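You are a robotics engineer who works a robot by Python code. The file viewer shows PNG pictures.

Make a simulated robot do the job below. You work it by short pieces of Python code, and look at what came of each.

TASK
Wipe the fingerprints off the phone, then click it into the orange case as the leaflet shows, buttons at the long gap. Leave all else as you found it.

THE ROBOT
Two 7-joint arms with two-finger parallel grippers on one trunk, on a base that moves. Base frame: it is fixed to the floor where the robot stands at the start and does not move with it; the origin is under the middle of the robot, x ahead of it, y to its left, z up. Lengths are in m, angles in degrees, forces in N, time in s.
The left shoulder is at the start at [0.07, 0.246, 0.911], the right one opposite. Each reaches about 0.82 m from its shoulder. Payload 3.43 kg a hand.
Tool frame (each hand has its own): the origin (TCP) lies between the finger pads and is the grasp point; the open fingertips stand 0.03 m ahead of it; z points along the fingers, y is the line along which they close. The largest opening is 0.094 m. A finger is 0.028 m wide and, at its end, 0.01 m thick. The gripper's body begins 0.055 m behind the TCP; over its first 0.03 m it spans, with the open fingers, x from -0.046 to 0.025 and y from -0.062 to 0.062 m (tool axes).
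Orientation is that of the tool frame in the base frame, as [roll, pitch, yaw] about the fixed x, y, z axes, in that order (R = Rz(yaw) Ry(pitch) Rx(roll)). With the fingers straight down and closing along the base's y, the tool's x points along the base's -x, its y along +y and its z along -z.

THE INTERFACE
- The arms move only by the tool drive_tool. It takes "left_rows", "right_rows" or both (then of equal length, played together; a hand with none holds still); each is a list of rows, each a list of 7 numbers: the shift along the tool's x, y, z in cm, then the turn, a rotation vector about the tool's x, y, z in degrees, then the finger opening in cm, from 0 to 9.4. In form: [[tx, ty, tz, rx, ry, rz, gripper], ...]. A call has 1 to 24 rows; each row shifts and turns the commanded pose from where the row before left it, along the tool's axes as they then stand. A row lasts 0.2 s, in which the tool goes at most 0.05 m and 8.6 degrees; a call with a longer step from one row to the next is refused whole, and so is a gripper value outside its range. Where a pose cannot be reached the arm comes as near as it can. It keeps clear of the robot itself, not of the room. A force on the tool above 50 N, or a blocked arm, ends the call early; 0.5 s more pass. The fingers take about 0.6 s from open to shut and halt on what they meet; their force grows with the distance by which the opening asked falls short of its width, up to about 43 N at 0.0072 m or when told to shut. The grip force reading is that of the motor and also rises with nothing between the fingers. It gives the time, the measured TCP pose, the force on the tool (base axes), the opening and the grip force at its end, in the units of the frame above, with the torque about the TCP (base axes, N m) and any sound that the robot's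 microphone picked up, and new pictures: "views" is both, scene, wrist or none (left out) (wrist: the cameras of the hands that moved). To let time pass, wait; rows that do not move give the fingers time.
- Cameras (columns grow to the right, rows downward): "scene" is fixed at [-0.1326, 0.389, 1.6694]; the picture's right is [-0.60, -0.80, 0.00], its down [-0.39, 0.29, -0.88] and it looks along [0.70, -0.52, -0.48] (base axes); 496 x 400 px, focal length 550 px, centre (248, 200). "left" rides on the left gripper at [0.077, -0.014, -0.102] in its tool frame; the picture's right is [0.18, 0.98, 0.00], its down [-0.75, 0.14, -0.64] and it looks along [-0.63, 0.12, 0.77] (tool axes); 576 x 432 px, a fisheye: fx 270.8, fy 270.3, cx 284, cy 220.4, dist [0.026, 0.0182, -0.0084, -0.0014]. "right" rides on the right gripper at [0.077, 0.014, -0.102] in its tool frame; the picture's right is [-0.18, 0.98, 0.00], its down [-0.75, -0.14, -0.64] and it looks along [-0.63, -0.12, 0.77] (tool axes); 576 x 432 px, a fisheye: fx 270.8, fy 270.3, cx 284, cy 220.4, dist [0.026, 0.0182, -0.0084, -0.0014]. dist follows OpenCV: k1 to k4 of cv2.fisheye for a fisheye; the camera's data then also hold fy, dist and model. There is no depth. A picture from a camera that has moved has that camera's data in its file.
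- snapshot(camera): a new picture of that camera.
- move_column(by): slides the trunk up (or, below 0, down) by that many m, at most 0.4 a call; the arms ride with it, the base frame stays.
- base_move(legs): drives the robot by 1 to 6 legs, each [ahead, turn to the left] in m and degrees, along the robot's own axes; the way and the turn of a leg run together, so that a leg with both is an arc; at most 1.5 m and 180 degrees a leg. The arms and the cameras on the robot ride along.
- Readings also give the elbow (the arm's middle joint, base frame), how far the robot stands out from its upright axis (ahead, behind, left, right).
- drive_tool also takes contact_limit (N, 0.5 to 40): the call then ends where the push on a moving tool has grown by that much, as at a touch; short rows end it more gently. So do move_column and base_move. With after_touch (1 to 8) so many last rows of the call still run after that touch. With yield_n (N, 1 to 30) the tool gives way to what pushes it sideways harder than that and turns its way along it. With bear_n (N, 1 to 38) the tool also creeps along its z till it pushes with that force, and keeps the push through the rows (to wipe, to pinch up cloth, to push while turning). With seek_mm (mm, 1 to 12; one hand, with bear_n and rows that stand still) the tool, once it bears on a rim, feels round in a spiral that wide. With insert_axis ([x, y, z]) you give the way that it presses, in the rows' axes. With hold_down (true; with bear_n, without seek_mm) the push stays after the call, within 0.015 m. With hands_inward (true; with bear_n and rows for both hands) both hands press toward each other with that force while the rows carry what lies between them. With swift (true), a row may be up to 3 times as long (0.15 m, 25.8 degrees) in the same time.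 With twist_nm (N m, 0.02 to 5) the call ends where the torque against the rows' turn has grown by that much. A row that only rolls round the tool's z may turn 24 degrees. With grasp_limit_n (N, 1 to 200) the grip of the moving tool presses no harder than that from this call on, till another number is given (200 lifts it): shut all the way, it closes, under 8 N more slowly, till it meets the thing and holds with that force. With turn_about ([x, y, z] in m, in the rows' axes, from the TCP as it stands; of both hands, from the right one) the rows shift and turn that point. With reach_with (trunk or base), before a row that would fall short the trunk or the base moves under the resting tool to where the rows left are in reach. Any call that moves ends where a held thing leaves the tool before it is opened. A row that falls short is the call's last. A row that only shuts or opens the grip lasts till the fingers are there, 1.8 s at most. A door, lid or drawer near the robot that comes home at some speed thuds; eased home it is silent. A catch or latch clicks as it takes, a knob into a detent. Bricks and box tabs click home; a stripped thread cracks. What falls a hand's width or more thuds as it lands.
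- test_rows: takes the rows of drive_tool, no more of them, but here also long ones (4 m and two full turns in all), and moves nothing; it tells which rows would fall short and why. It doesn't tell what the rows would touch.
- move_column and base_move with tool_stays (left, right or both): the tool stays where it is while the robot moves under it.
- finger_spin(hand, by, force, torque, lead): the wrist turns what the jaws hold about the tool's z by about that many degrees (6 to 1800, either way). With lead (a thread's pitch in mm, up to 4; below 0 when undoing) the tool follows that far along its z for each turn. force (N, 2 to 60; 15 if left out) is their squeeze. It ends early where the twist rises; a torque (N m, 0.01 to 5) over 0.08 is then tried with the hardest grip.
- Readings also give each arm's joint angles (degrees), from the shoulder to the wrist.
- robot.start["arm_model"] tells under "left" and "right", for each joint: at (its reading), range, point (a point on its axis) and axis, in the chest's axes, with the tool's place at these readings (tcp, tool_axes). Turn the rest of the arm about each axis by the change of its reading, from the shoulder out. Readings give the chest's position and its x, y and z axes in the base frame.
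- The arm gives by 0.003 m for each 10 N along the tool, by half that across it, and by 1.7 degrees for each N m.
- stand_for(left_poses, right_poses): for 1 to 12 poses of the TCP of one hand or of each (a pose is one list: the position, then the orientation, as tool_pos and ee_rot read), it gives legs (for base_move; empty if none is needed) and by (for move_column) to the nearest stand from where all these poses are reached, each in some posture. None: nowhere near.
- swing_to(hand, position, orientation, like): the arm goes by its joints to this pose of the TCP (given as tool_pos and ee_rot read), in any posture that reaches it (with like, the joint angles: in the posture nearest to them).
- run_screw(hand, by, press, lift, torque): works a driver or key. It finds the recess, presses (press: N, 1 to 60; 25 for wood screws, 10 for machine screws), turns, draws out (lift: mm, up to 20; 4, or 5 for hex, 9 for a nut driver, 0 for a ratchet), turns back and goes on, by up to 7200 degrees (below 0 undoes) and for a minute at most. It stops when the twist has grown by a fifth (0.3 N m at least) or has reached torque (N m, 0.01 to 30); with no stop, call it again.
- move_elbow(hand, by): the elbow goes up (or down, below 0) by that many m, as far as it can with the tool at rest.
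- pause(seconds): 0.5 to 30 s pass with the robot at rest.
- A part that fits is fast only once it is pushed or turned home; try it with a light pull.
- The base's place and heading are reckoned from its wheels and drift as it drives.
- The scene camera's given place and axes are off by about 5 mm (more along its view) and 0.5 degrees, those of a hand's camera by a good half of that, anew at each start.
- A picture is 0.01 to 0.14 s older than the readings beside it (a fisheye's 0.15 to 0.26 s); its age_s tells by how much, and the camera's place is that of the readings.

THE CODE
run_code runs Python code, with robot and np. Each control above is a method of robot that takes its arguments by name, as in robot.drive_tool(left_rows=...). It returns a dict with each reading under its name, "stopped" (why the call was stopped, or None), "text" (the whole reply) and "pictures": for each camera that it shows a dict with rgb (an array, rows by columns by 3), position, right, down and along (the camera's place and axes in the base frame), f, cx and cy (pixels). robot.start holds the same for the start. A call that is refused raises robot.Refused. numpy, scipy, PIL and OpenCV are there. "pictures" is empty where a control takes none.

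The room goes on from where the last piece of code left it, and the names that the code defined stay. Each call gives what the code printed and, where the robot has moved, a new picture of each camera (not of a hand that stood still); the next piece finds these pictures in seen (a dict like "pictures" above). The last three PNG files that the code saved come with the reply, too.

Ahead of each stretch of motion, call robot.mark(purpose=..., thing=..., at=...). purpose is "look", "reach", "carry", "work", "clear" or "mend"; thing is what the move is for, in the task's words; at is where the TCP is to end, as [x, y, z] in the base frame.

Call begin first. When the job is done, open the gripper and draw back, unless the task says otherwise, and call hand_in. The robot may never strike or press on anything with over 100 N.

Request:
begin()

```text
The code runs in /workdir/runs/start0.
time_s: 0.0
left_tool_pos: [0.5837, 0.0438, 0.9702]
left_ee_rot: [-180.0, 0.0, 180.0]
left_force: [0.2, -0.5, 0.0]
left_ft_torque: [-0.01, -0.02, 0.0]
left_width: 0.0941
left_grip_force: 0.1
left_joint angles: [135.8, -10.3, 27.9, 39.5, 27.9, -119.0, 66.0]
left_elbow: [0.2869, 0.1835, 1.0946]
right_tool_pos: [0.3603, -0.3166, 1.0596]
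right_ee_rot: [180.0, 0.0, 179.9]
right_force: [0.2, 0.1, 0.3]
right_ft_torque: [0.03, 0.0, -0.01]
right_width: 0.094
right_grip_force: 0.1
right_joint angles: [169.6, 57.8, 52.1, 99.1, 23.5, -160.1, 108.8]
right_elbow: [0.1196, -0.4781, 1.0785]
trunk travel left (down, up): [-0.491, 0.349]
robot x, y, heading: [-0.0, -0.0005, 0.2]
stands out: [0.643, 0.272, 0.309, 0.556]
chest position: [-0.0011, -0.0002, 0.9107]
chest axes: [[1.0, 0.0, -0.0001], [0.0, 1.0, 0.0002], [0.0001, -0.0002, 1.0]]
at 0 s; pictures: scene, right, left
```

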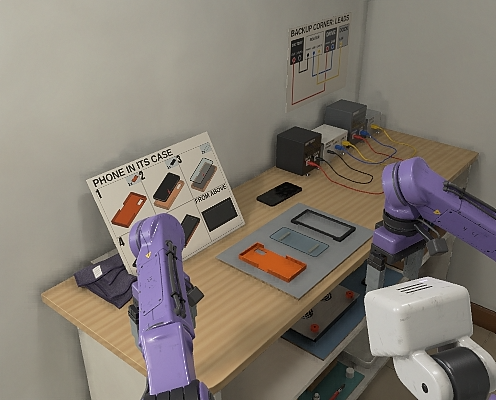

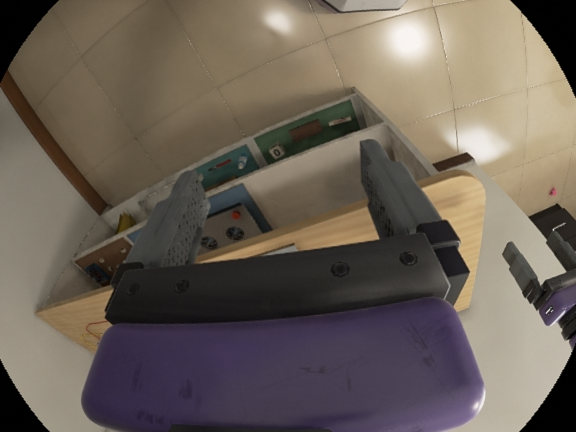

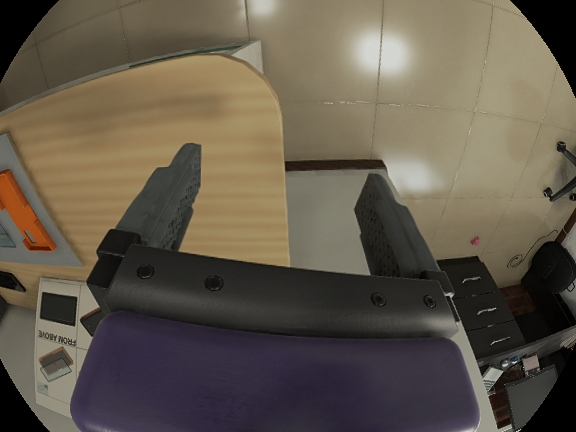

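```python
import cv2, numpy as np
from PIL import Image
print(robot.start.keys())
print(robot.start['text'])
print(robot.start['arm_model'])
for k,v in robot.start['pictures'].items():
    print(k,{a:(b if a!='rgb' else b.shape) for a,b in v.items()})
def crop(rgb,x0,y0,x1,y1,s,name):
    im=cv2.resize(rgb[y0:y1,x0:x1],None,fx=s,fy=s,interpolation=cv2.INTER_CUBIC)
    Image.fromarray(im).save(name)
sc=robot.start['pictures']['scene']
crop(sc['rgb'],70,120,260,320,6,'a.png')
crop(sc['rgb'],200,160,400,320,6,'b.png')
```

```text
dict_keys(['stopped', 'text', 'time_s', 'left_tool_pos', 'left_ee_rot', 'left_force', 'left_ft_torque', 'left_width', 'left_grip_force', 'left_joint angles', 'left_elbow', 'right_tool_pos', 'right_ee_rot', 'right_force', 'right_ft_torque', 'right_width', 'right_grip_force', 'right_joint angles', 'right_elbow', 'trunk travel left (down, up)', 'robot x, y, heading', 'stands out', 'chest position', 'chest axes', 'pictures', 'arm_model'])
time_s: 0.0
left_tool_pos: [0.5837, 0.0438, 0.9702]
left_ee_rot: [-180.0, 0.0, 180.0]
left_force: [0.2, -0.5, 0.0]
left_ft_torque: [-0.01, -0.02, 0.0]
left_width: 0.0941
left_grip_force: 0.1
left_joint angles: [135.8, -10.3, 27.9, 39.5, 27.9, -119.0, 66.0]
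left_elbow: [0.2869, 0.1835, 1.0946]
right_tool_pos: [0.3603, -0.3166, 1.0596]
right_ee_rot: [180.0, 0.0, 179.9]
right_force: [0.2, 0.1, 0.3]
right_ft_torque: [0.03, 0.0, -0.01]
right_width: 0.094
right_grip_force: 0.1
right_joint angles: [169.6, 57.8, 52.1, 99.1, 23.5, -160.1, 108.8]
right_elbow: [0.1196, -0.4781, 1.0785]
trunk travel left (down, up): [-0.491, 0.349]
robot x, y, heading: [-0.0, -0.0005, 0.2]
stands out: [0.643, 0.272, 0.309, 0.556]
chest position: [-0.0011, -0.0002, 0.9107]
chest axes: [[1.0, 0.0, -0.0001], [0.0, 1.0, 0.0002], [0.0001, -0.0002, 1.0]]
{'left': {'at': [135.78, -10.27, 27.88, 39.55, 27.93, -118.97, 65.99], 'range': [[-66.0, 170.0], [-23.0, 147.0], [-147.0, 147.0], [2.0, 144.0], [-164.0, 164.0], [-164.0, 164.0], [-172.0, 172.0]], 'point': [[0.0699, 0.1772, 0.0], [0.0699, 0.2464, 0.0], [0.1295, 0.2309, 0.0613], [0.2856, 0.1812, 0.1842], [0.3813, 0.1423, 0.2251], [0.5849, 0.0444, 0.2509], [0.5849, 0.0443, 0.1959]], 'axis': [[0.0, -1.0, 0.0002], [-0.7167, 0.0001, 0.6974], [-0.6862, 0.1782, -0.7053], [0.4451, 0.8698, -0.2132], [-0.8955, 0.4304, -0.1134], [-0.7911, -0.3522, 0.5001], [-0.0002, 0.0002, 1.0]], 'slides': [False, False, False, False, False, False, False], 'tcp': [0.585, 0.0443, 0.0609], 'tool_axes': [[-1.0, 0.0001, -0.0002], [0.0001, 1.0, -0.0002], [0.0002, -0.0002, -1.0]]}, 'right': {'at': [169.6, 57.76, 52.14, 99.11, 23.49, -160.12, 108.78], 'range': [[-66.0, 170.0], [-23.0, 147.0], [-147.0, 147.0], [2.0, 144.0], [-164.0, 164.0], [-164.0, 164.0], [-172.0, 172.0]], 'point': [[0.0699, -0.1769, 0.0001], [0.0699, -0.2461, 0.0001], [0.0782, -0.3196, 0.0457], [0.1192, -0.4785, 0.1683], [0.2003, -0.4424, 0.235], [0.3595, -0.3174, 0.3387], [0.3596, -0.3173, 0.2837]], 'axis': [[0.0, -1.0, 0.0002], [0.9836, 0.0, -0.1804], [0.0962, -0.8457, 0.5249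], [-0.6829, 0.3276, 0.653], [0.6998, 0.5499, 0.4559], [0.82, 0.28, -0.4992], [0.001, 0.0005, -1.0]], 'slides': [False, False, False, False, False, False, False], 'tcp': [0.3597, -0.3173, 0.1487], 'tool_axes': [[-1.0, -0.0013, -0.001], [-0.0013, 1.0, 0.0005], [0.001, 0.0005, -1.0]]}}
scene {'position': array([-0.1326,  0.389 ,  1.6694]), 'right': array([-0.5985, -0.8011,  0.    ]), 'down': array([-0.3863,  0.2886, -0.8761]), 'along': array([ 0.7019, -0.5243, -0.4822]), 'f': 549.5, 'cx': 248.0, 'cy': 200.0, 'age_s': 0.098, 'rgb': (400, 496, 3)}
right {'position': array([ 0.2822, -0.304 ,  1.1623]), 'right': array([1.831e-01, 9.830e-01, 3.000e-04]), 'down': array([ 0.7537, -0.1407,  0.6419]), 'along': array([ 0.6311, -0.1172, -0.7668]), 'f': 270.8, 'cx': 284.0, 'cy': 220.4, 'fy': 270.3, 'dist': array([ 0.026 ,  0.0182, -0.0084, -0.0014]), 'model': 'fisheye', 'age_s': 0.225, 'rgb': (432, 576, 3)}
left {'position': array([0.5072, 0.0291, 1.0733]), 'right': array([-0.1837,  0.983 ,  0.0017]), 'down': array([0.7541, 0.1398, 0.6417]), 'along': array([ 0.6305,  0.1193, -0.7669]), 'f': 270.8, 'cx': 284.0, 'cy': 220.4, 'fy': 270.3, 'dist': array([ 0.026 ,  0.0182, -0.0084, -0.0014]), 'model': 'fisheye', 'age_s': 0.181, 'rgb': (432, 576, 3)}
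at 0 s; pictures: a.png, b.png
```

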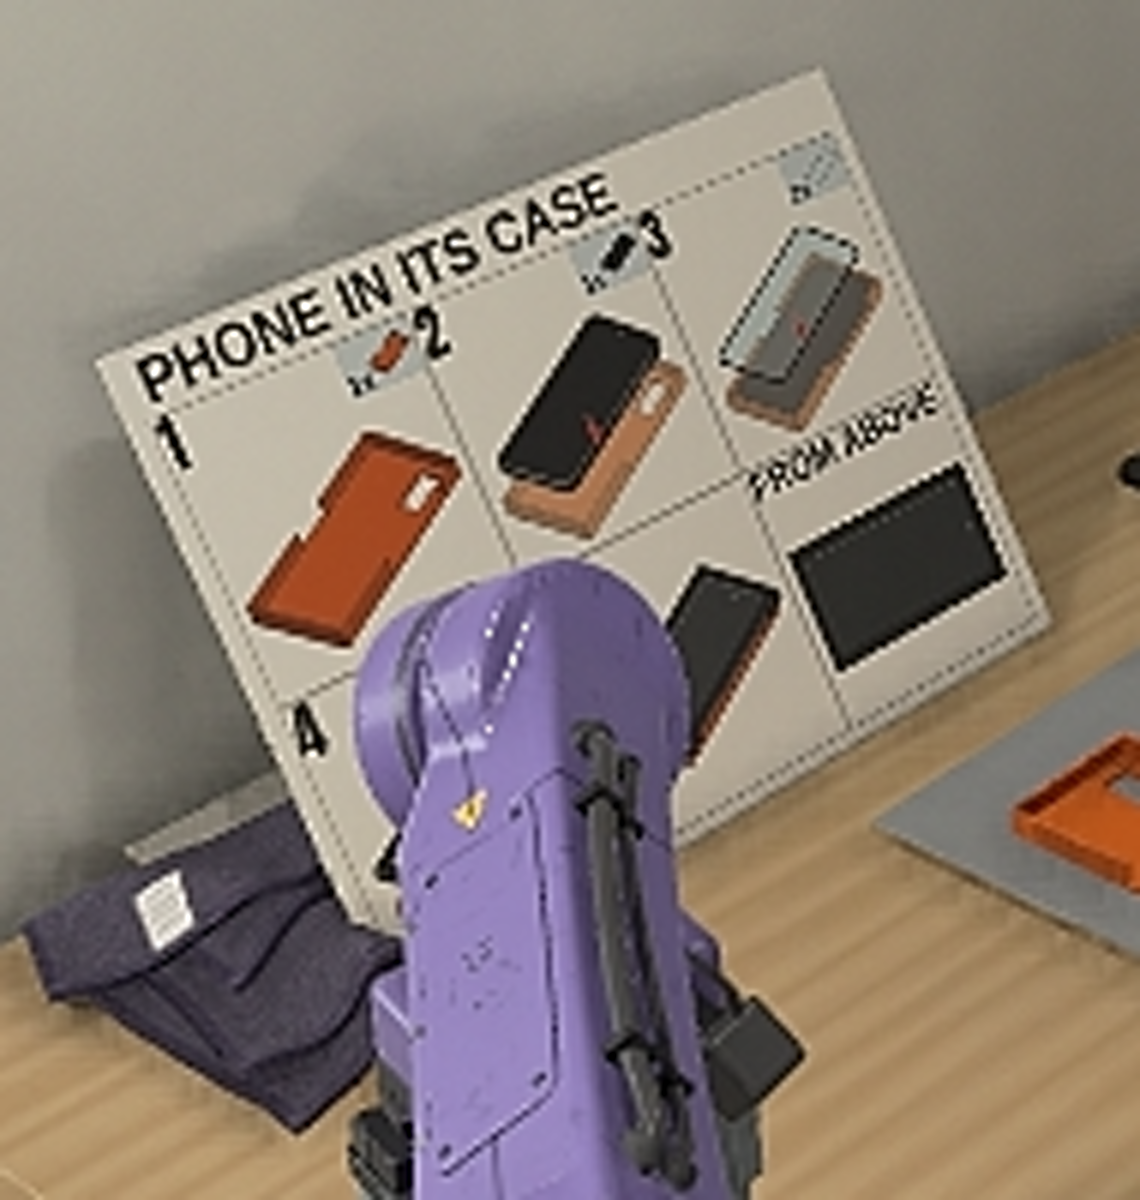

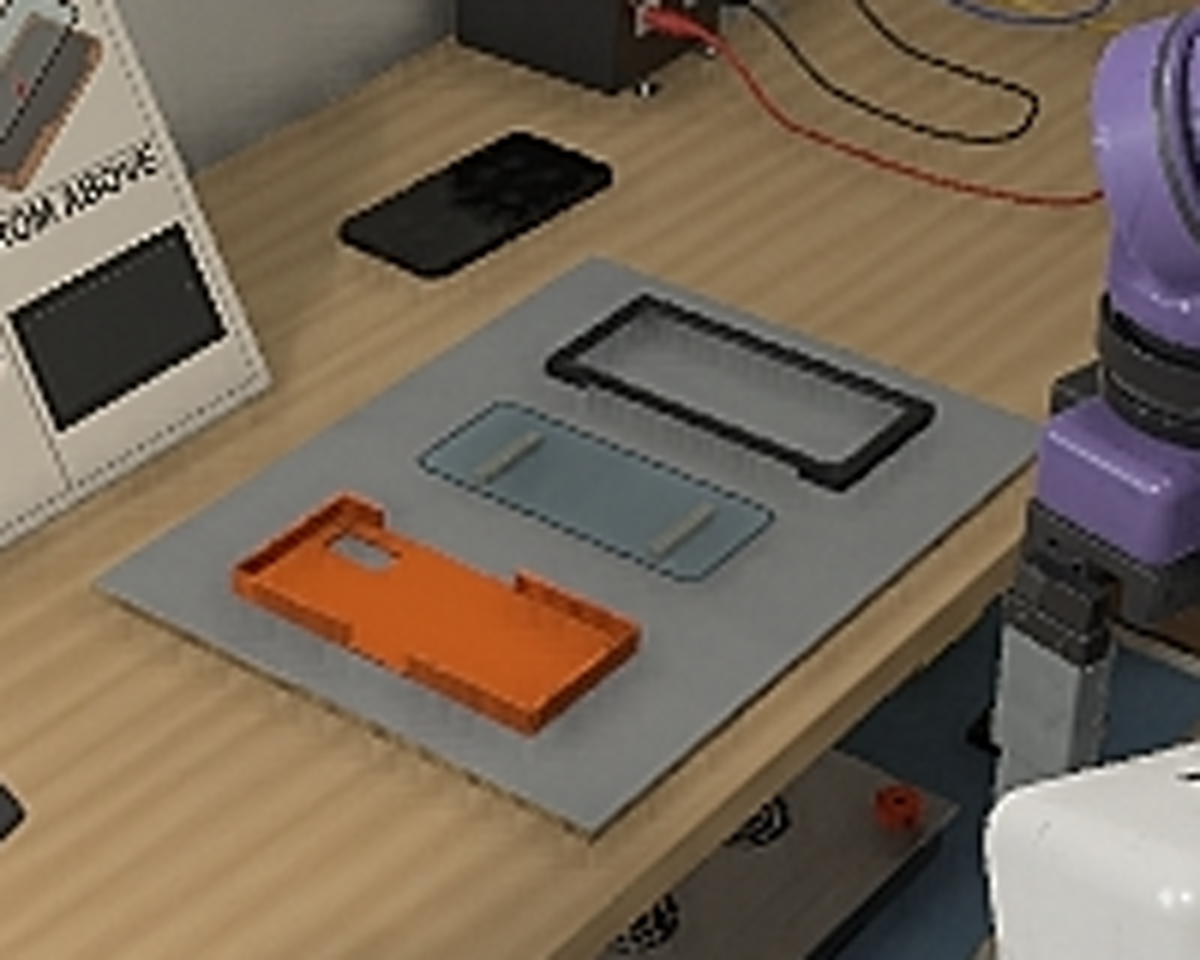

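```python
from scipy.spatial.transform import Rotation as Rot
def camR(c): 
    M=np.stack([c['right'],c['down'],c['along']],1)
    U,S,Vt=np.linalg.svd(M); return U@Vt
def ray(c,u,v):
    if c.get('model')=='fisheye':
        K=np.array([[c['f'],0,c['cx']],[0,c['fy'],c['cy']],[0,0,1]])
        xd=(u-c['cx'])/c['f']; yd=(v-c['cy'])/c['fy']
        td=np.hypot(xd,yd); k=c['dist']; t=td
        for i in range(20):
            f=t*(1+k[0]*t**2+k[1]*t**4+k[2]*t**6+k[3]*t**8)-td
            df=1+3*k[0]*t**2+5*k[1]*t**4+7*k[2]*t**6+9*k[3]*t**8
            t-=f/df
        d=np.array([np.sin(t)*xd/max(td,1e-9),np.sin(t)*yd/max(td,1e-9),np.cos(t)])
    else:
        d=np.array([(u-c['cx'])/c['f'],(v-c['cy'])/c['f'],1.]); d/=np.linalg.norm(d)
    return camR(c)@d
def proj(c,P):
    P=np.asarray(P,float)
    q=(P-c['position'])@camR(c)
    if c.get('model')=='fisheye':
        r=np.hypot(q[...,0],q[...,1]); t=np.arctan2(r,q[...,2]); k=c['dist']
        td=t*(1+k[0]*t**2+k[1]*t**4+k[2]*t**6+k[3]*t**8)
        td=np.where(t>1.5,10,td)
        return np.stack([c['cx']+c['f']*td*q[...,0]/np.maximum(r,1e-9),c['cy']+c['fy']*td*q[...,1]/np.maximum(r,1e-9)],-1)
    return np.stack([c['cx']+c['f']*q[...,0]/q[...,2],c['cy']+c['f']*q[...,1]/q[...,2]],-1)
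def onz(c,u,v,z):
    d=ray(c,u,v); return c['position']+d*(z-c['position'][2])/d[2]
def tri(obs):
    A=np.zeros((3,3));b=np.zeros(3)
    for c,u,v in obs:
        d=ray(c,u,v);M=np.eye(3)-np.outer(d,d);A+=M;b+=M@c['position']
    P=np.linalg.solve(A,b)
    return P,[np.round(proj(c,P)-[u,v],1) for c,u,v in obs]
def persp(c,look,fov,size=(900,900),up=(0,0,1),name=None):
    z=np.asarray(look,float)-c['position'];z/=np.linalg.norm(z)
    x=np.cross(z,up);x/=np.linalg.norm(x);y=np.cross(z,x)
    f=size[0]/2/np.tan(np.radians(fov/2))
    uu,vv=np.meshgrid(np.arange(size[0])-size[0]/2,np.arange(size[1])-size[1]/2)
    P=c['position']+uu[...,None]/f*x+vv[...,None]/f*y+z
    m=proj(c,P).astype(np.float32)
    im=cv2.remap(c['rgb'],m[...,0],m[...,1],cv2.INTER_CUBIC)
    if name: Image.fromarray(im).save(name)
    return dict(rgb=im,position=c['position'],right=x,down=y,along=z,f=f,cx=size[0]/2,cy=size[1]/2)
def ortho(c,z,x0,x1,y0,y1,res=0.0005,name=None,grid=0.05,gamma=1.0):
    # picture: up = +x, left = +y
    xs=np.arange(x1,x0,-res);ys=np.arange(y1,y0,-res)
    Y,X=np.meshgrid(ys,xs)
    m=proj(c,np.stack([X,Y,np.full_like(X,z)],-1)).astype(np.float32)
    im=cv2.remap(c['rgb'],m[...,0],m[...,1],cv2.INTER_CUBIC)
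    if gamma!=1: im=(255*(im/255.)**gamma).astype(np.uint8)
    raw=im.copy()
    if grid:
        for x in np.arange(np.ceil(x0/grid)*grid,x1,grid):
            r=int(round((x1-x)/res)); cv2.line(im,(0,r),(12,r),(0,255,0),1); cv2.putText(im,'%.3f'%x,(14,r+4),0,0.4,(0,255,0),1)
            for y in np.arange(np.ceil(y0/grid)*grid,y1,grid):
                cc=int(round((y1-y)/res)); cv2.drawMarker(im,(cc,r),(0,255,0),cv2.MARKER_CROSS,5,1)
        for y in np.arange(np.ceil(y0/grid)*grid,y1,grid):
            cc=int(round((y1-y)/res)); cv2.line(im,(cc,0),(cc,12),(0,255,0),1); cv2.putText(im,'%.3f'%y,(cc-20,24),0,0.4,(0,255,0),1)
    if name: Image.fromarray(im).save(name)
    return raw
L0=robot.start['pictures']['left'];R0=robot.start['pictures']['right']
crop(L0['rgb'],0,110,130,432,4,'a.png')
crop(sc['rgb'],0,0,496,400,3,'b.png')
crop(R0['rgb'],0,60,576,380,2.5,'c.png')
```

```text
at 0 s; pictures: a.png, b.png, c.png
```

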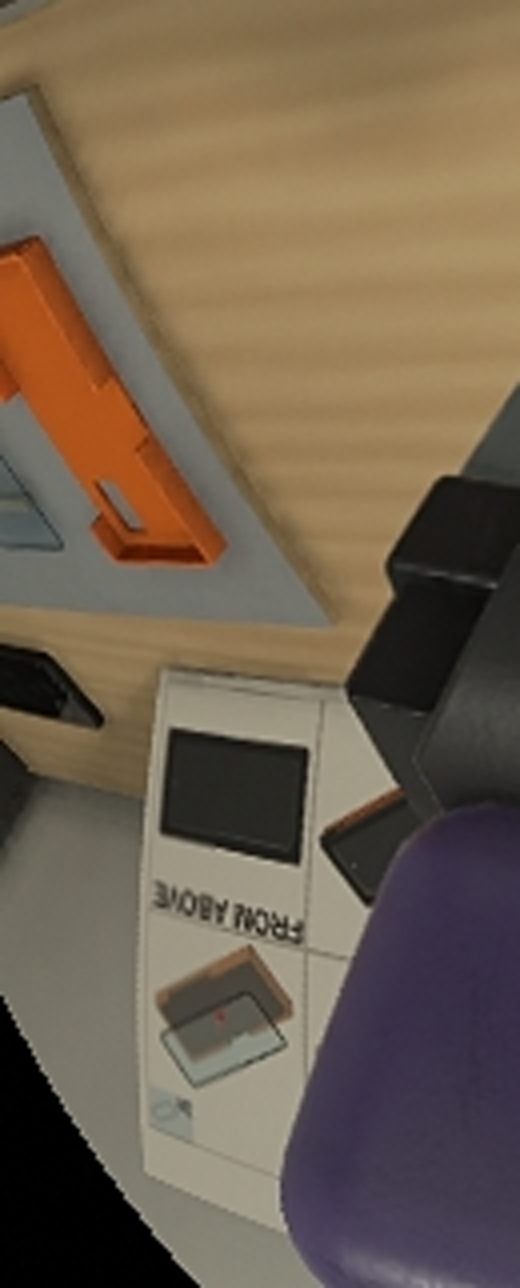

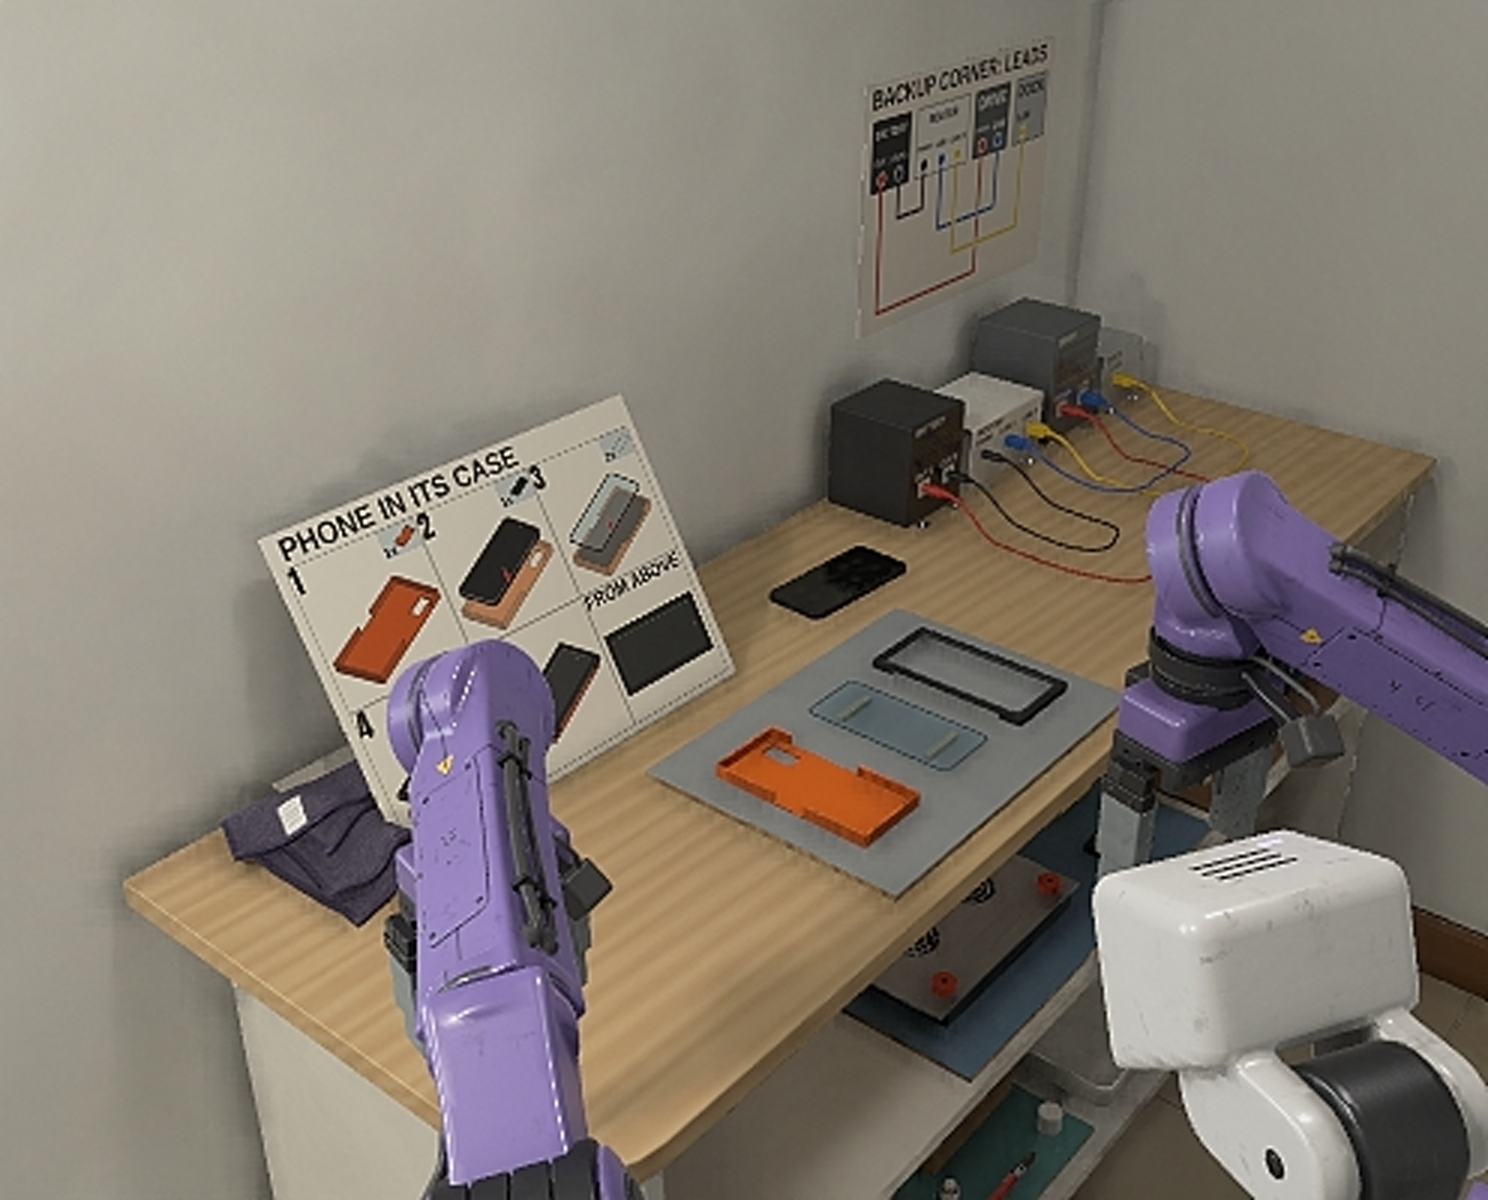

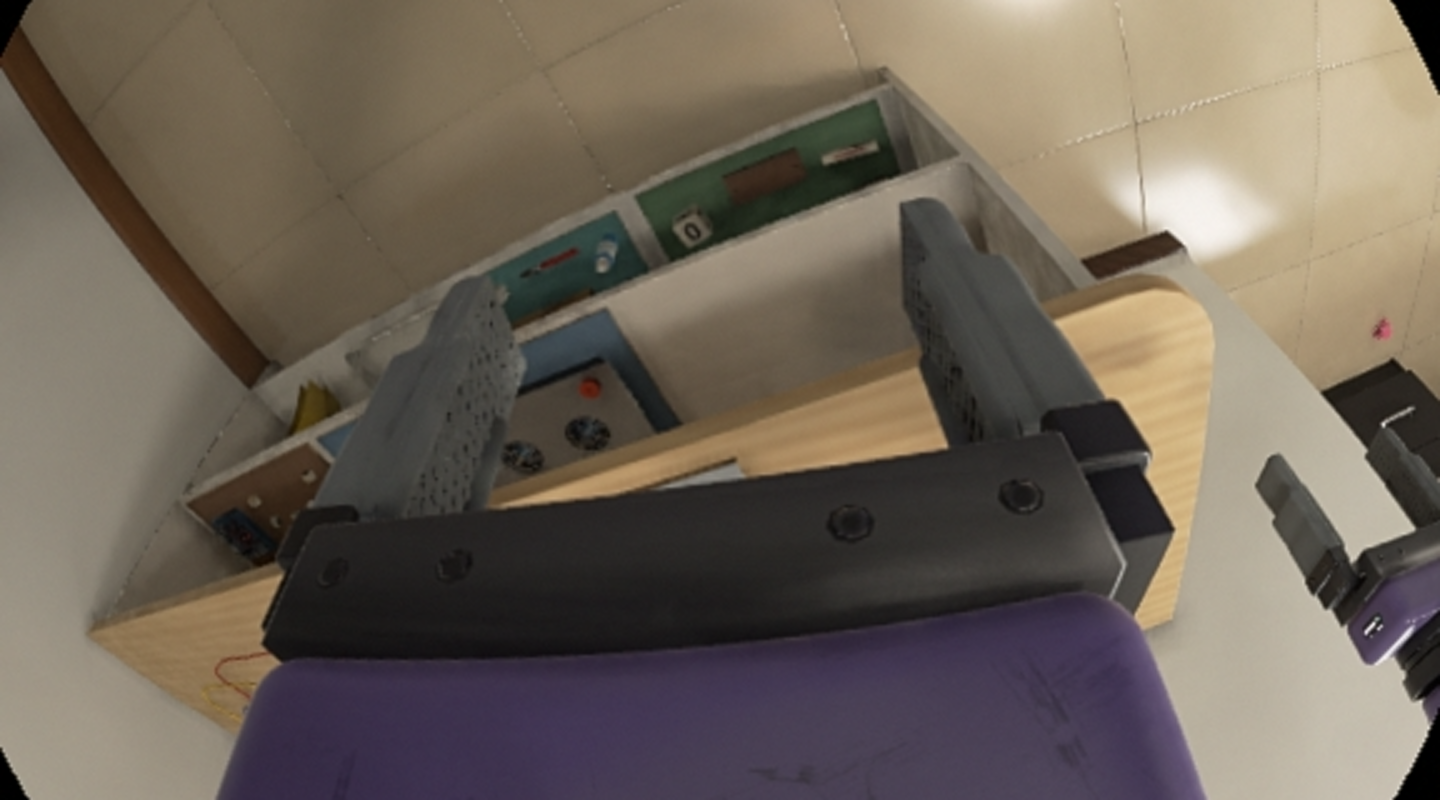

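```python
print(tri([(sc,298.7,299.2),(L0,7.5,133),(R0,295.2,244.4)]))
print(tri([(L0,7.5,133),(R0,295.2,244.4)]))
print(tri([(sc,215.8,257.2),(L0,83.75,266.25)]))
print(tri([(sc,1436/3,458/3),(R0,90/2.5,60+634/2.5)]))
print(tri([(sc,124/3,882/3),(R0,1170/2.5,60+620/2.5)]))
print('leaflet br',tri([(sc,200+270/6,160+383/6),(L0,162/4,110+671/4)]))
print('leaflet tr',tri([(sc,70+822/6,120+68/6),(L0,146/4,110+1172/4)]))
```

```text
(array([ 0.64311103, -0.34874989,  0.8026559 ]), [array([0.9, 1.3]), array([-0.1,  1.1]), array([0.5, 1.1])])
(array([ 0.64177164, -0.34938927,  0.80116295]), [array([ 0.1, -0.2]), array([-0. ,  0.1])])
(array([ 0.93023007, -0.29558719,  0.79240796]), [array([0.7, 0.4]), array([0.5, 1. ])])
(array([ 0.92486746, -1.54460299,  0.78120704]), [array([-0.2, -0.1]), array([-0.1, -0.1])])
(array([1.05297365, 0.15017836, 0.79653176]), [array([0.1, 0.8]), array([-0.1,  0.6])])
leaflet br (array([ 1.01090789, -0.4569749 ,  0.80202678]), [array([0.8, 0.6]), array([0.5, 1.2])])
leaflet tr (array([ 1.16323052, -0.42858229,  1.0612596 ]), [array([0.4, 0. ]), array([0.4, 0.3])])
at 0 s; pictures: none, as the robot has not moved
```

```python
ortho(sc,0.80,0.4,1.25,-1.1,0.25,res=0.001,name='a.png',grid=0.1)
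src=np.float32([[70+97/6,120+358/6],[70+822/6,120+68/6],[70+1052/6,120+621/6],[70+398/6,120+1010/6]])
H=cv2.getPerspectiveTransform(src,np.float32([[0,0],[1200,0],[1200,850],[0,850]]))
Image.fromarray(cv2.warpPerspective(sc['rgb'],H,(1200,850),flags=cv2.INTER_CUBIC)).save('b.png')
ortho(L0,0.80,0.4,1.25,-1.1,0.25,res=0.001,name='c.png',grid=0.1)
```

```text
at 0 s; pictures: a.png, b.png, c.png
```

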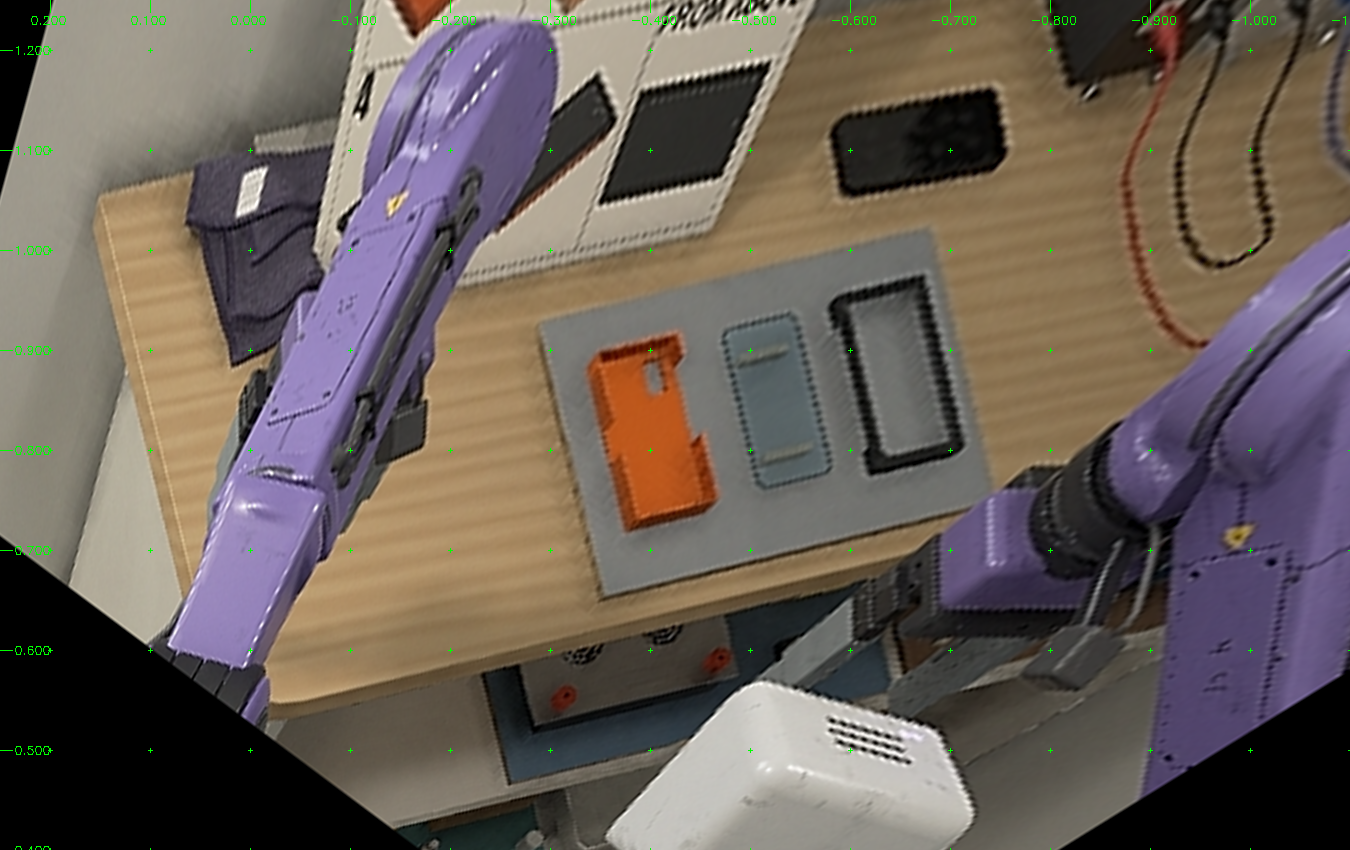

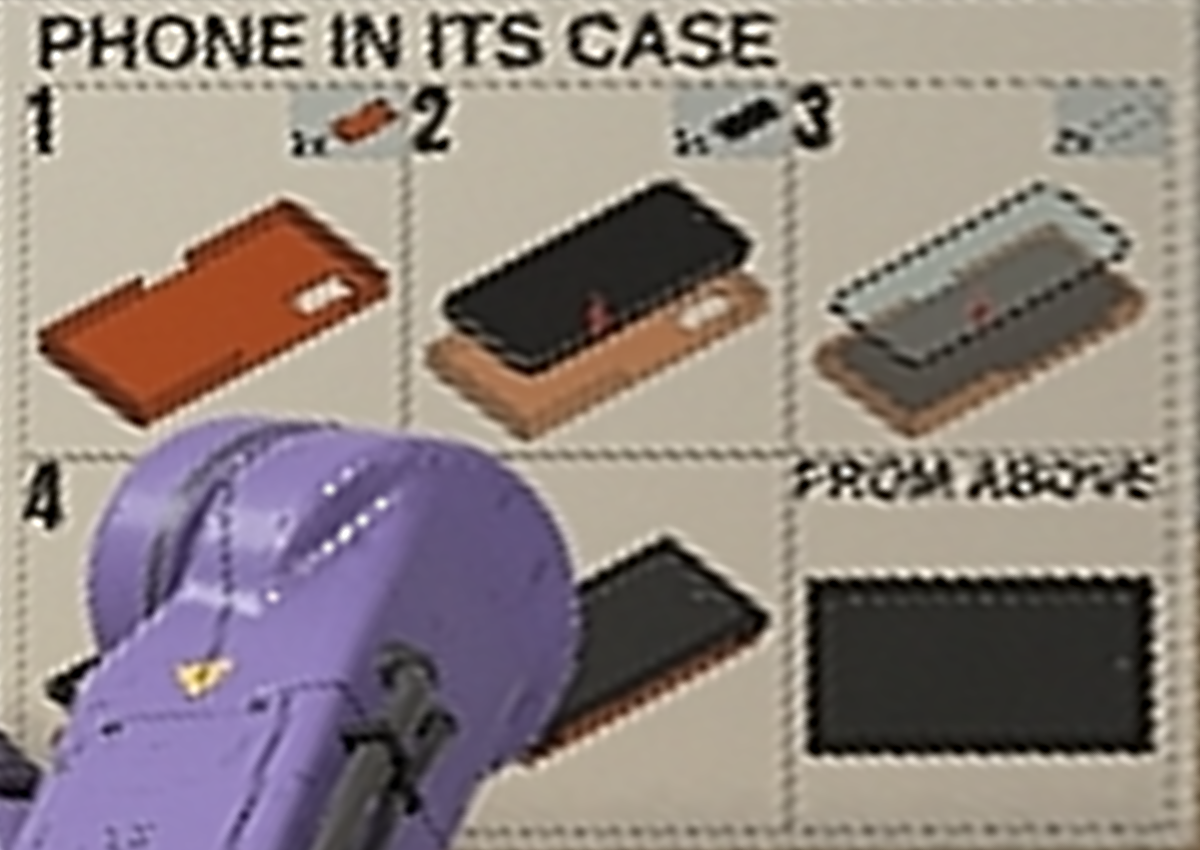

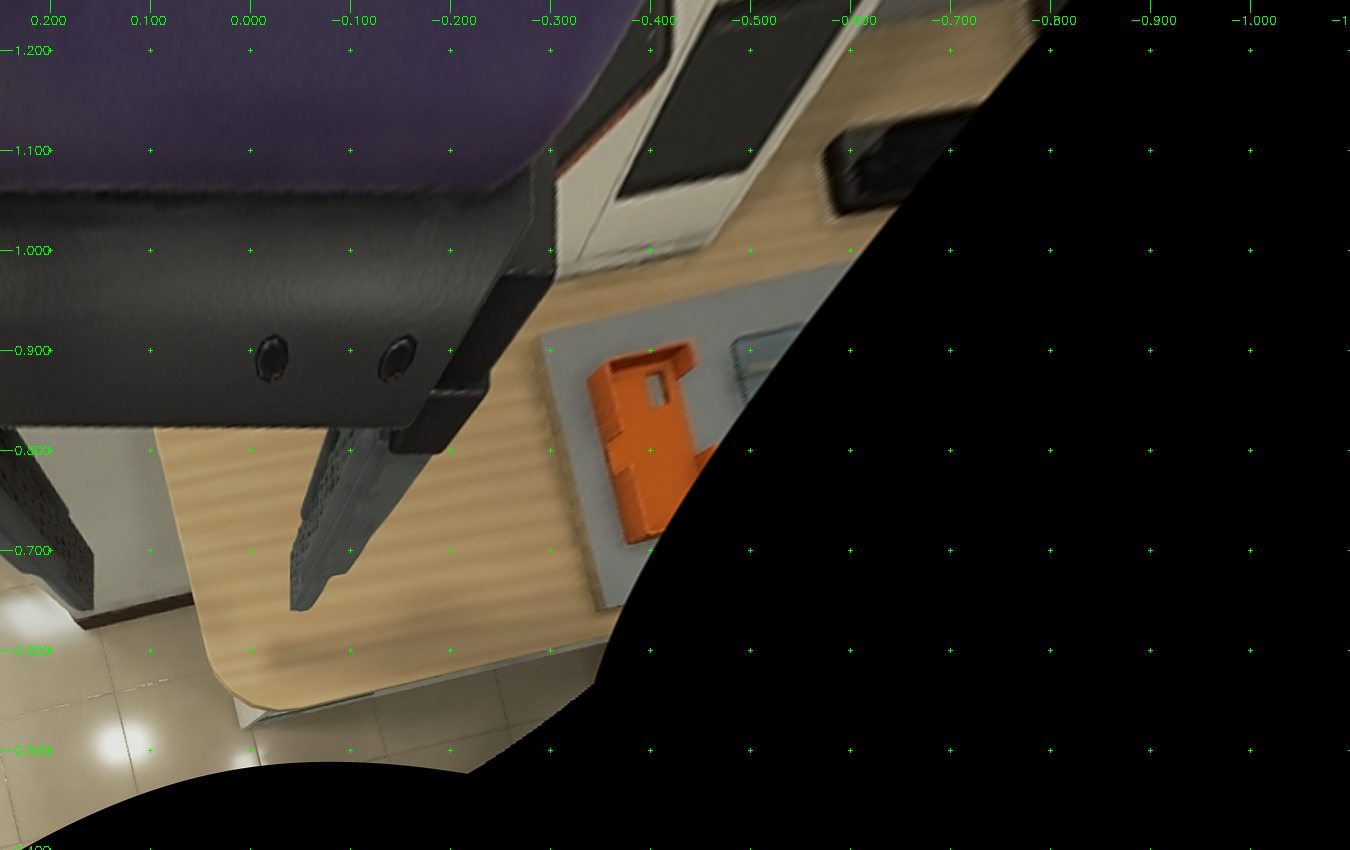

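```python
def show(r): print(r['text'] if isinstance(r,dict) and 'text' in r else r)
cl=[0.96,-0.01,0.83,180,0,-168]
ph=[1.09,-0.66,0.83,180,0,102]
ph2=[1.09,-0.66,0.83,180,0,-78]
cs=[0.81,-0.40,0.835,180,0,-168]
fr=[0.865,-0.64,0.835,180,0,-168]
for kw in [dict(left_poses=[cl]),dict(right_poses=[cl]),dict(right_poses=[ph]),dict(right_poses=[ph2]),dict(right_poses=[ph,cs,fr]),dict(left_poses=[cl],right_poses=[ph]),dict(left_poses=[cl],right_poses=[ph,cs,fr]),dict(left_poses=[ph,cs,fr]),dict(left_poses=[cl,ph])]:
    try:
        print(kw); print(robot.stand_for(**kw))
    except Exception as e: print('E',e)
for z in (0.05,0.15,0.25):
    print(z,[np.round(onz(R0,u,v,z),3) for u,v in [(324,0),(341,12),(400,9),(408,0)]])
print('shelf foot',onz(R0,883/2.5,60+68/2.5,0.0),onz(R0,883/2.5,60+68/2.5,0.05),onz(R0,262/2.5,60+370/2.5,0.0))
crop(sc['rgb'],60,235,150,325,12,'a.png')
crop(R0['rgb'],90,170,200,260,10,'b.png')
```

```text
{'left_poses': [[0.96, -0.01, 0.83, 180, 0, -168]]}
{'stopped': None, 'text': 'legs: [[0.0, -36.9], [0.375, 0.0], [0.0, 6.9]]\nby: 0.0', 'legs': [[0.0, -36.9], [0.375, 0.0], [0.0, 6.9]], 'by': 0.0, 'pictures': {}}
{'right_poses': [[0.96, -0.01, 0.83, 180, 0, -168]]}
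{'stopped': None, 'text': 'legs: [[0.0, 26.6], [0.5031, 0.0], [0.0, -26.6]]\nby: 0.0', 'legs': [[0.0, 26.6], [0.5031, 0.0], [0.0, -26.6]], 'by': 0.0, 'pictures': {}}
{'right_poses': [[1.09, -0.66, 0.83, 180, 0, 102]]}
{'stopped': None, 'text': 'legs: [[0.0, -54.5], [0.6452, 0.0], [0.0, 114.5]]\nby: 0.0', 'legs': [[0.0, -54.5], [0.6452, 0.0], [0.0, 114.5]], 'by': 0.0, 'pictures': {}}
{'right_poses': [[1.09, -0.66, 0.83, 180, 0, -78]]}
{'stopped': None, 'text': 'legs: [[0.0, -54.5], [0.6452, 0.0], [0.0, 114.5]]\nby: 0.0', 'legs': [[0.0, -54.5], [0.6452, 0.0], [0.0, 114.5]], 'by': 0.0, 'pictures': {}}
{'right_poses': [[1.09, -0.66, 0.83, 180, 0, 102], [0.81, -0.4, 0.835, 180, 0, -168], [0.865, -0.64, 0.835, 180, 0, -168]]}
{'stopped': None, 'text': 'legs: [[0.0, -54.5], [0.6452, 0.0], [0.0, 114.5]]\nby: 0.0', 'legs': [[0.0, -54.5], [0.6452, 0.0], [0.0, 114.5]], 'by': 0.0, 'pictures': {}}
{'left_poses': [[0.96, -0.01, 0.83, 180, 0, -168]], 'right_poses': [[1.09, -0.66, 0.83, 180, 0, 102]]}
{'stopped': None, 'text': 'legs: None\nby: None', 'legs': None, 'by': None, 'pictures': {}}
{'left_poses': [[0.96, -0.01, 0.83, 180, 0, -168]], 'right_poses': [[1.09, -0.66, 0.83, 180, 0, 102], [0.81, -0.4, 0.835, 180, 0, -168], [0.865, -0.64, 0.835, 180, 0, -168]]}
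{'stopped': None, 'text': 'legs: None\nby: None', 'legs': None, 'by': None, 'pictures': {}}
{'left_poses': [[1.09, -0.66, 0.83, 180, 0, 102], [0.81, -0.4, 0.835, 180, 0, -168], [0.865, -0.64, 0.835, 180, 0, -168]]}
{'stopped': None, 'text': 'legs: [[0.0, -58.0], [0.7075, 0.0], [0.0, -2.0]]\nby: 0.0', 'legs': [[0.0, -58.0], [0.7075, 0.0], [0.0, -2.0]], 'by': 0.0, 'pictures': {}}
{'left_poses': [[0.96, -0.01, 0.83, 180, 0, -168], [1.09, -0.66, 0.83, 180, 0, 102]]}
{'stopped': None, 'text': 'legs: [[0.0, -58.0], [0.7075, 0.0], [0.0, 28.0]]\nby: 0.1', 'legs': [[0.0, -58.0], [0.7075, 0.0], [0.0, 28.0]], 'by': 0.1, 'pictures': {}}
0.05 [array([ 0.193, -0.139,  0.05 ]), array([ 0.246, -0.082,  0.05 ]), array([0.246, 0.152, 0.05 ]), array([0.209, 0.189, 0.05 ])]
0.15 [array([ 0.201, -0.154,  0.15 ]), array([ 0.25 , -0.102,  0.15 ]), array([0.249, 0.111, 0.15 ]), array([0.216, 0.145, 0.15 ])]
0.25 [array([ 0.209, -0.168,  0.25 ]), array([ 0.253, -0.122,  0.25 ]), array([0.252, 0.07 , 0.25 ]), array([0.222, 0.1  , 0.25 ])]
shelf foot [ 0.56603515 -0.05742941  0.        ] [ 0.55382508 -0.06803642  0.05      ] [ 0.93652088 -1.55473482  0.        ]
at 0 s; pictures: scene, a.png, b.png
```

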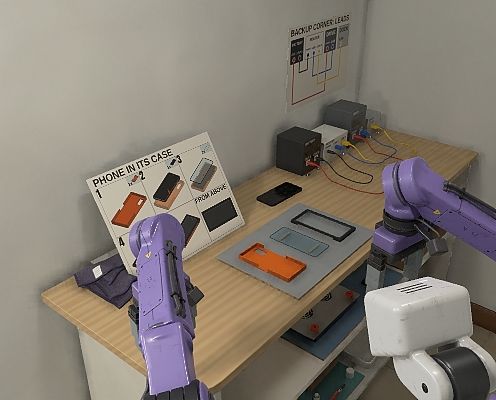

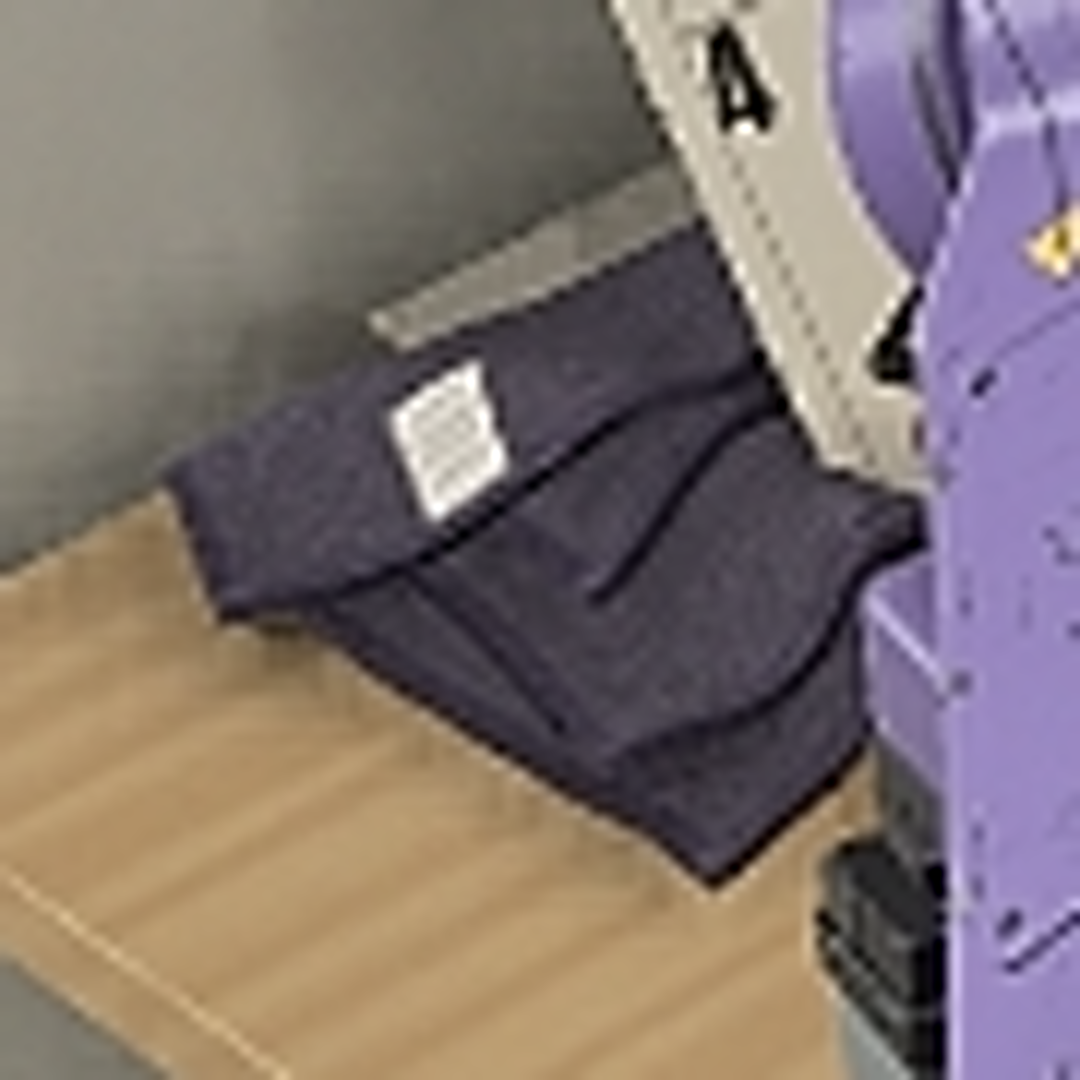

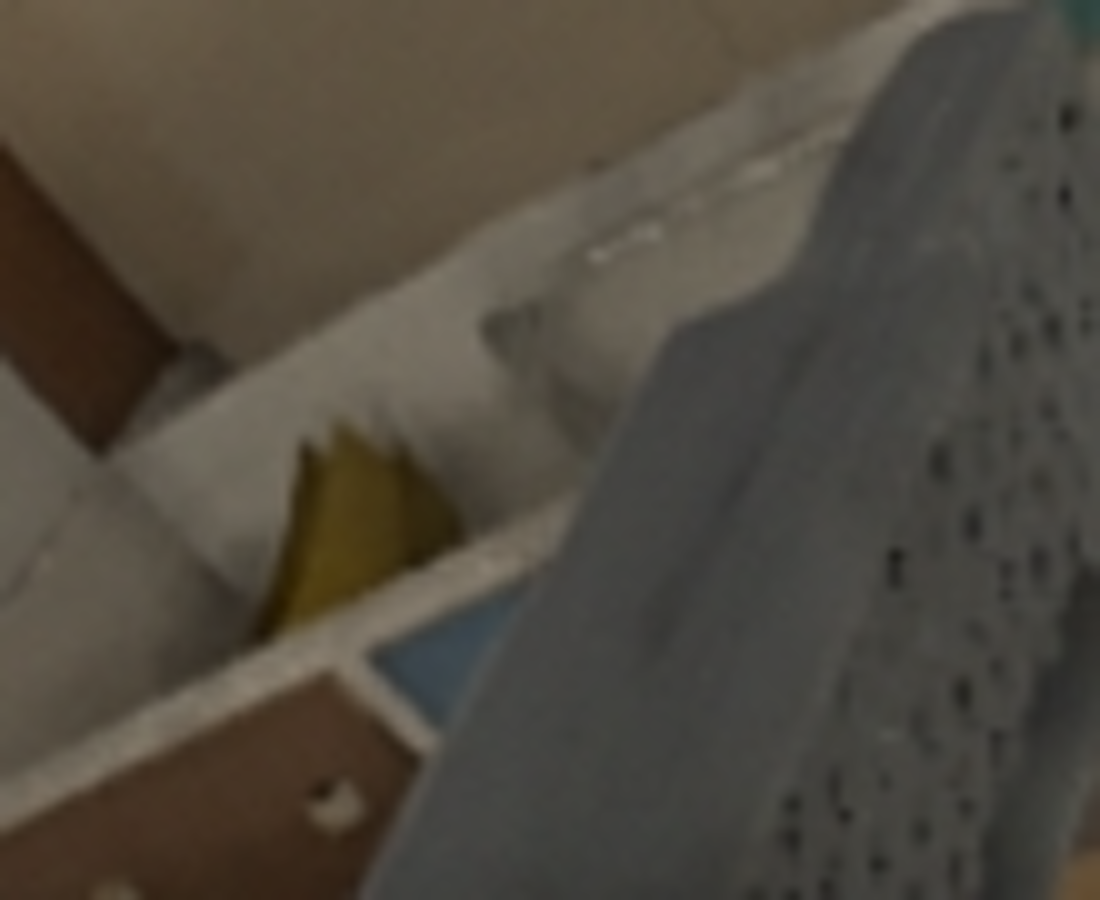

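```python
robot.mark(purpose="reach",thing="cloth",at=[0.96,-0.01,0.85])
r=robot.move_column(by=0.1); show(r)
```

```text
time_s: 1.8
left_tool_pos: [0.5853, 0.044, 1.0704]
left_ee_rot: [-180.0, 0.0, 180.0]
left_force: [1.0, -0.4, 0.7]
left_ft_torque: [-0.01, 0.0, -0.01]
left_width: 0.0941
left_grip_force: 0.0
left_joint angles: [135.8, -10.3, 27.8, 39.7, 27.9, -118.8, 65.9]
left_elbow: [0.286, 0.1827, 1.1953]
right_tool_pos: [0.3613, -0.3173, 1.1582]
right_ee_rot: [179.9, 0.0, 179.9]
right_force: [0.3, 0.2, 0.1]
right_ft_torque: [-0.02, 0.0, 0.01]
right_width: 0.094
right_grip_force: 0.0
right_joint angles: [169.4, 58.0, 52.4, 99.3, 23.3, -160.1, 108.9]
right_elbow: [0.1199, -0.4751, 1.1766]
trunk travel left (down, up): [-0.591, 0.249]
robot x, y, heading: [-0.0, -0.0005, 0.2]
stands out: [0.643, 0.272, 0.309, 0.557]
chest position: [0.0003, -0.0001, 1.0116]
chest axes: [[1.0, 0.0, -0.0004], [0.0, 1.0, 0.0002], [0.0004, -0.0002, 1.0]]
at 2 s; pictures: scene, right, left
```

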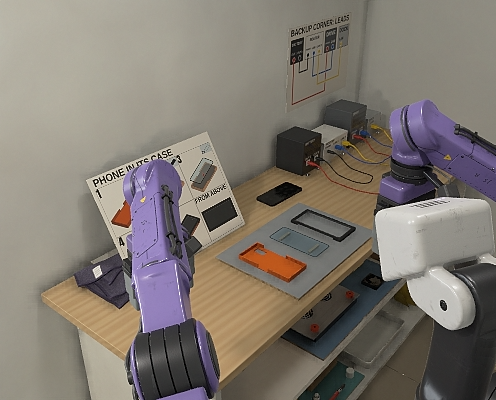

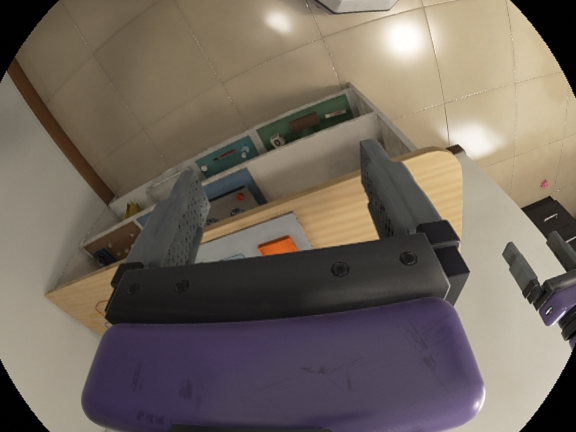

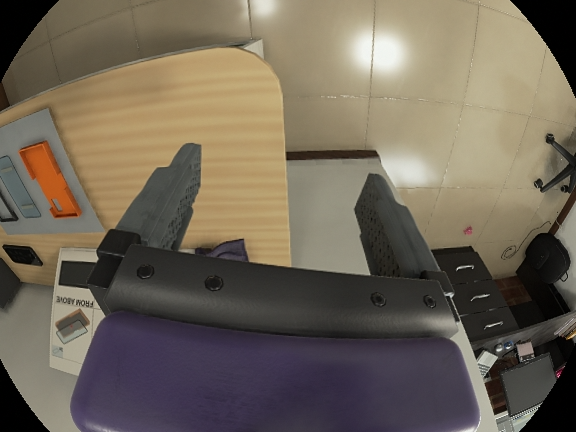

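```python
S1=dict(seen)
L1=S1['left']
ortho(L1,0.80,0.5,1.25,-0.9,0.25,res=0.001,name='a.png',grid=0.1)
crop(S1['scene']['rgb'],270,240,440,400,6,'b.png')
im=S1['scene']['rgb'][175:212,250:310].astype(float)
im=(255*(im/255)**0.5).astype(np.uint8)
Image.fromarray(cv2.resize(im,None,fx=18,fy=18,interpolation=cv2.INTER_CUBIC)).save('c.png')
AM=robot.start['arm_model']
def fk(hand,q):
    m=AM[hand];T=np.eye(4);pts=[]
    for i in range(7):
        a=np.array(m['axis'][i]);a/=np.linalg.norm(a);p=np.array(m['point'][i])
        pts.append(T[:3,:3]@p+T[:3,3])
        Ri=Rot.from_rotvec(a*np.radians(q[i]-m['at'][i])).as_matrix()
        Ti=np.eye(4);Ti[:3,:3]=Ri;Ti[:3,3]=p-Ri@p;T=T@Ti
    return T[:3,:3]@np.array(m['tcp'])+T[:3,3],T[:3,:3]@np.array(m['tool_axes']).T,np.array(pts)
for q4 in (2,10,20,30,40,60,90,144):
    q=list(AM['left']['at']);q[3]=q4
    p=fk('left',q)[2];print(q4,np.linalg.norm(p[5]-p[1]))
```

```text
2 0.624935899914578
10 0.6267986644695182
20 0.6248551009093072
30 0.618180580896537
40 0.6068267101823339
60 0.5704681218822675
90 0.4841771995890283
144 0.2528205287632947
at 2 s; pictures: a.png, b.png, c.png
```

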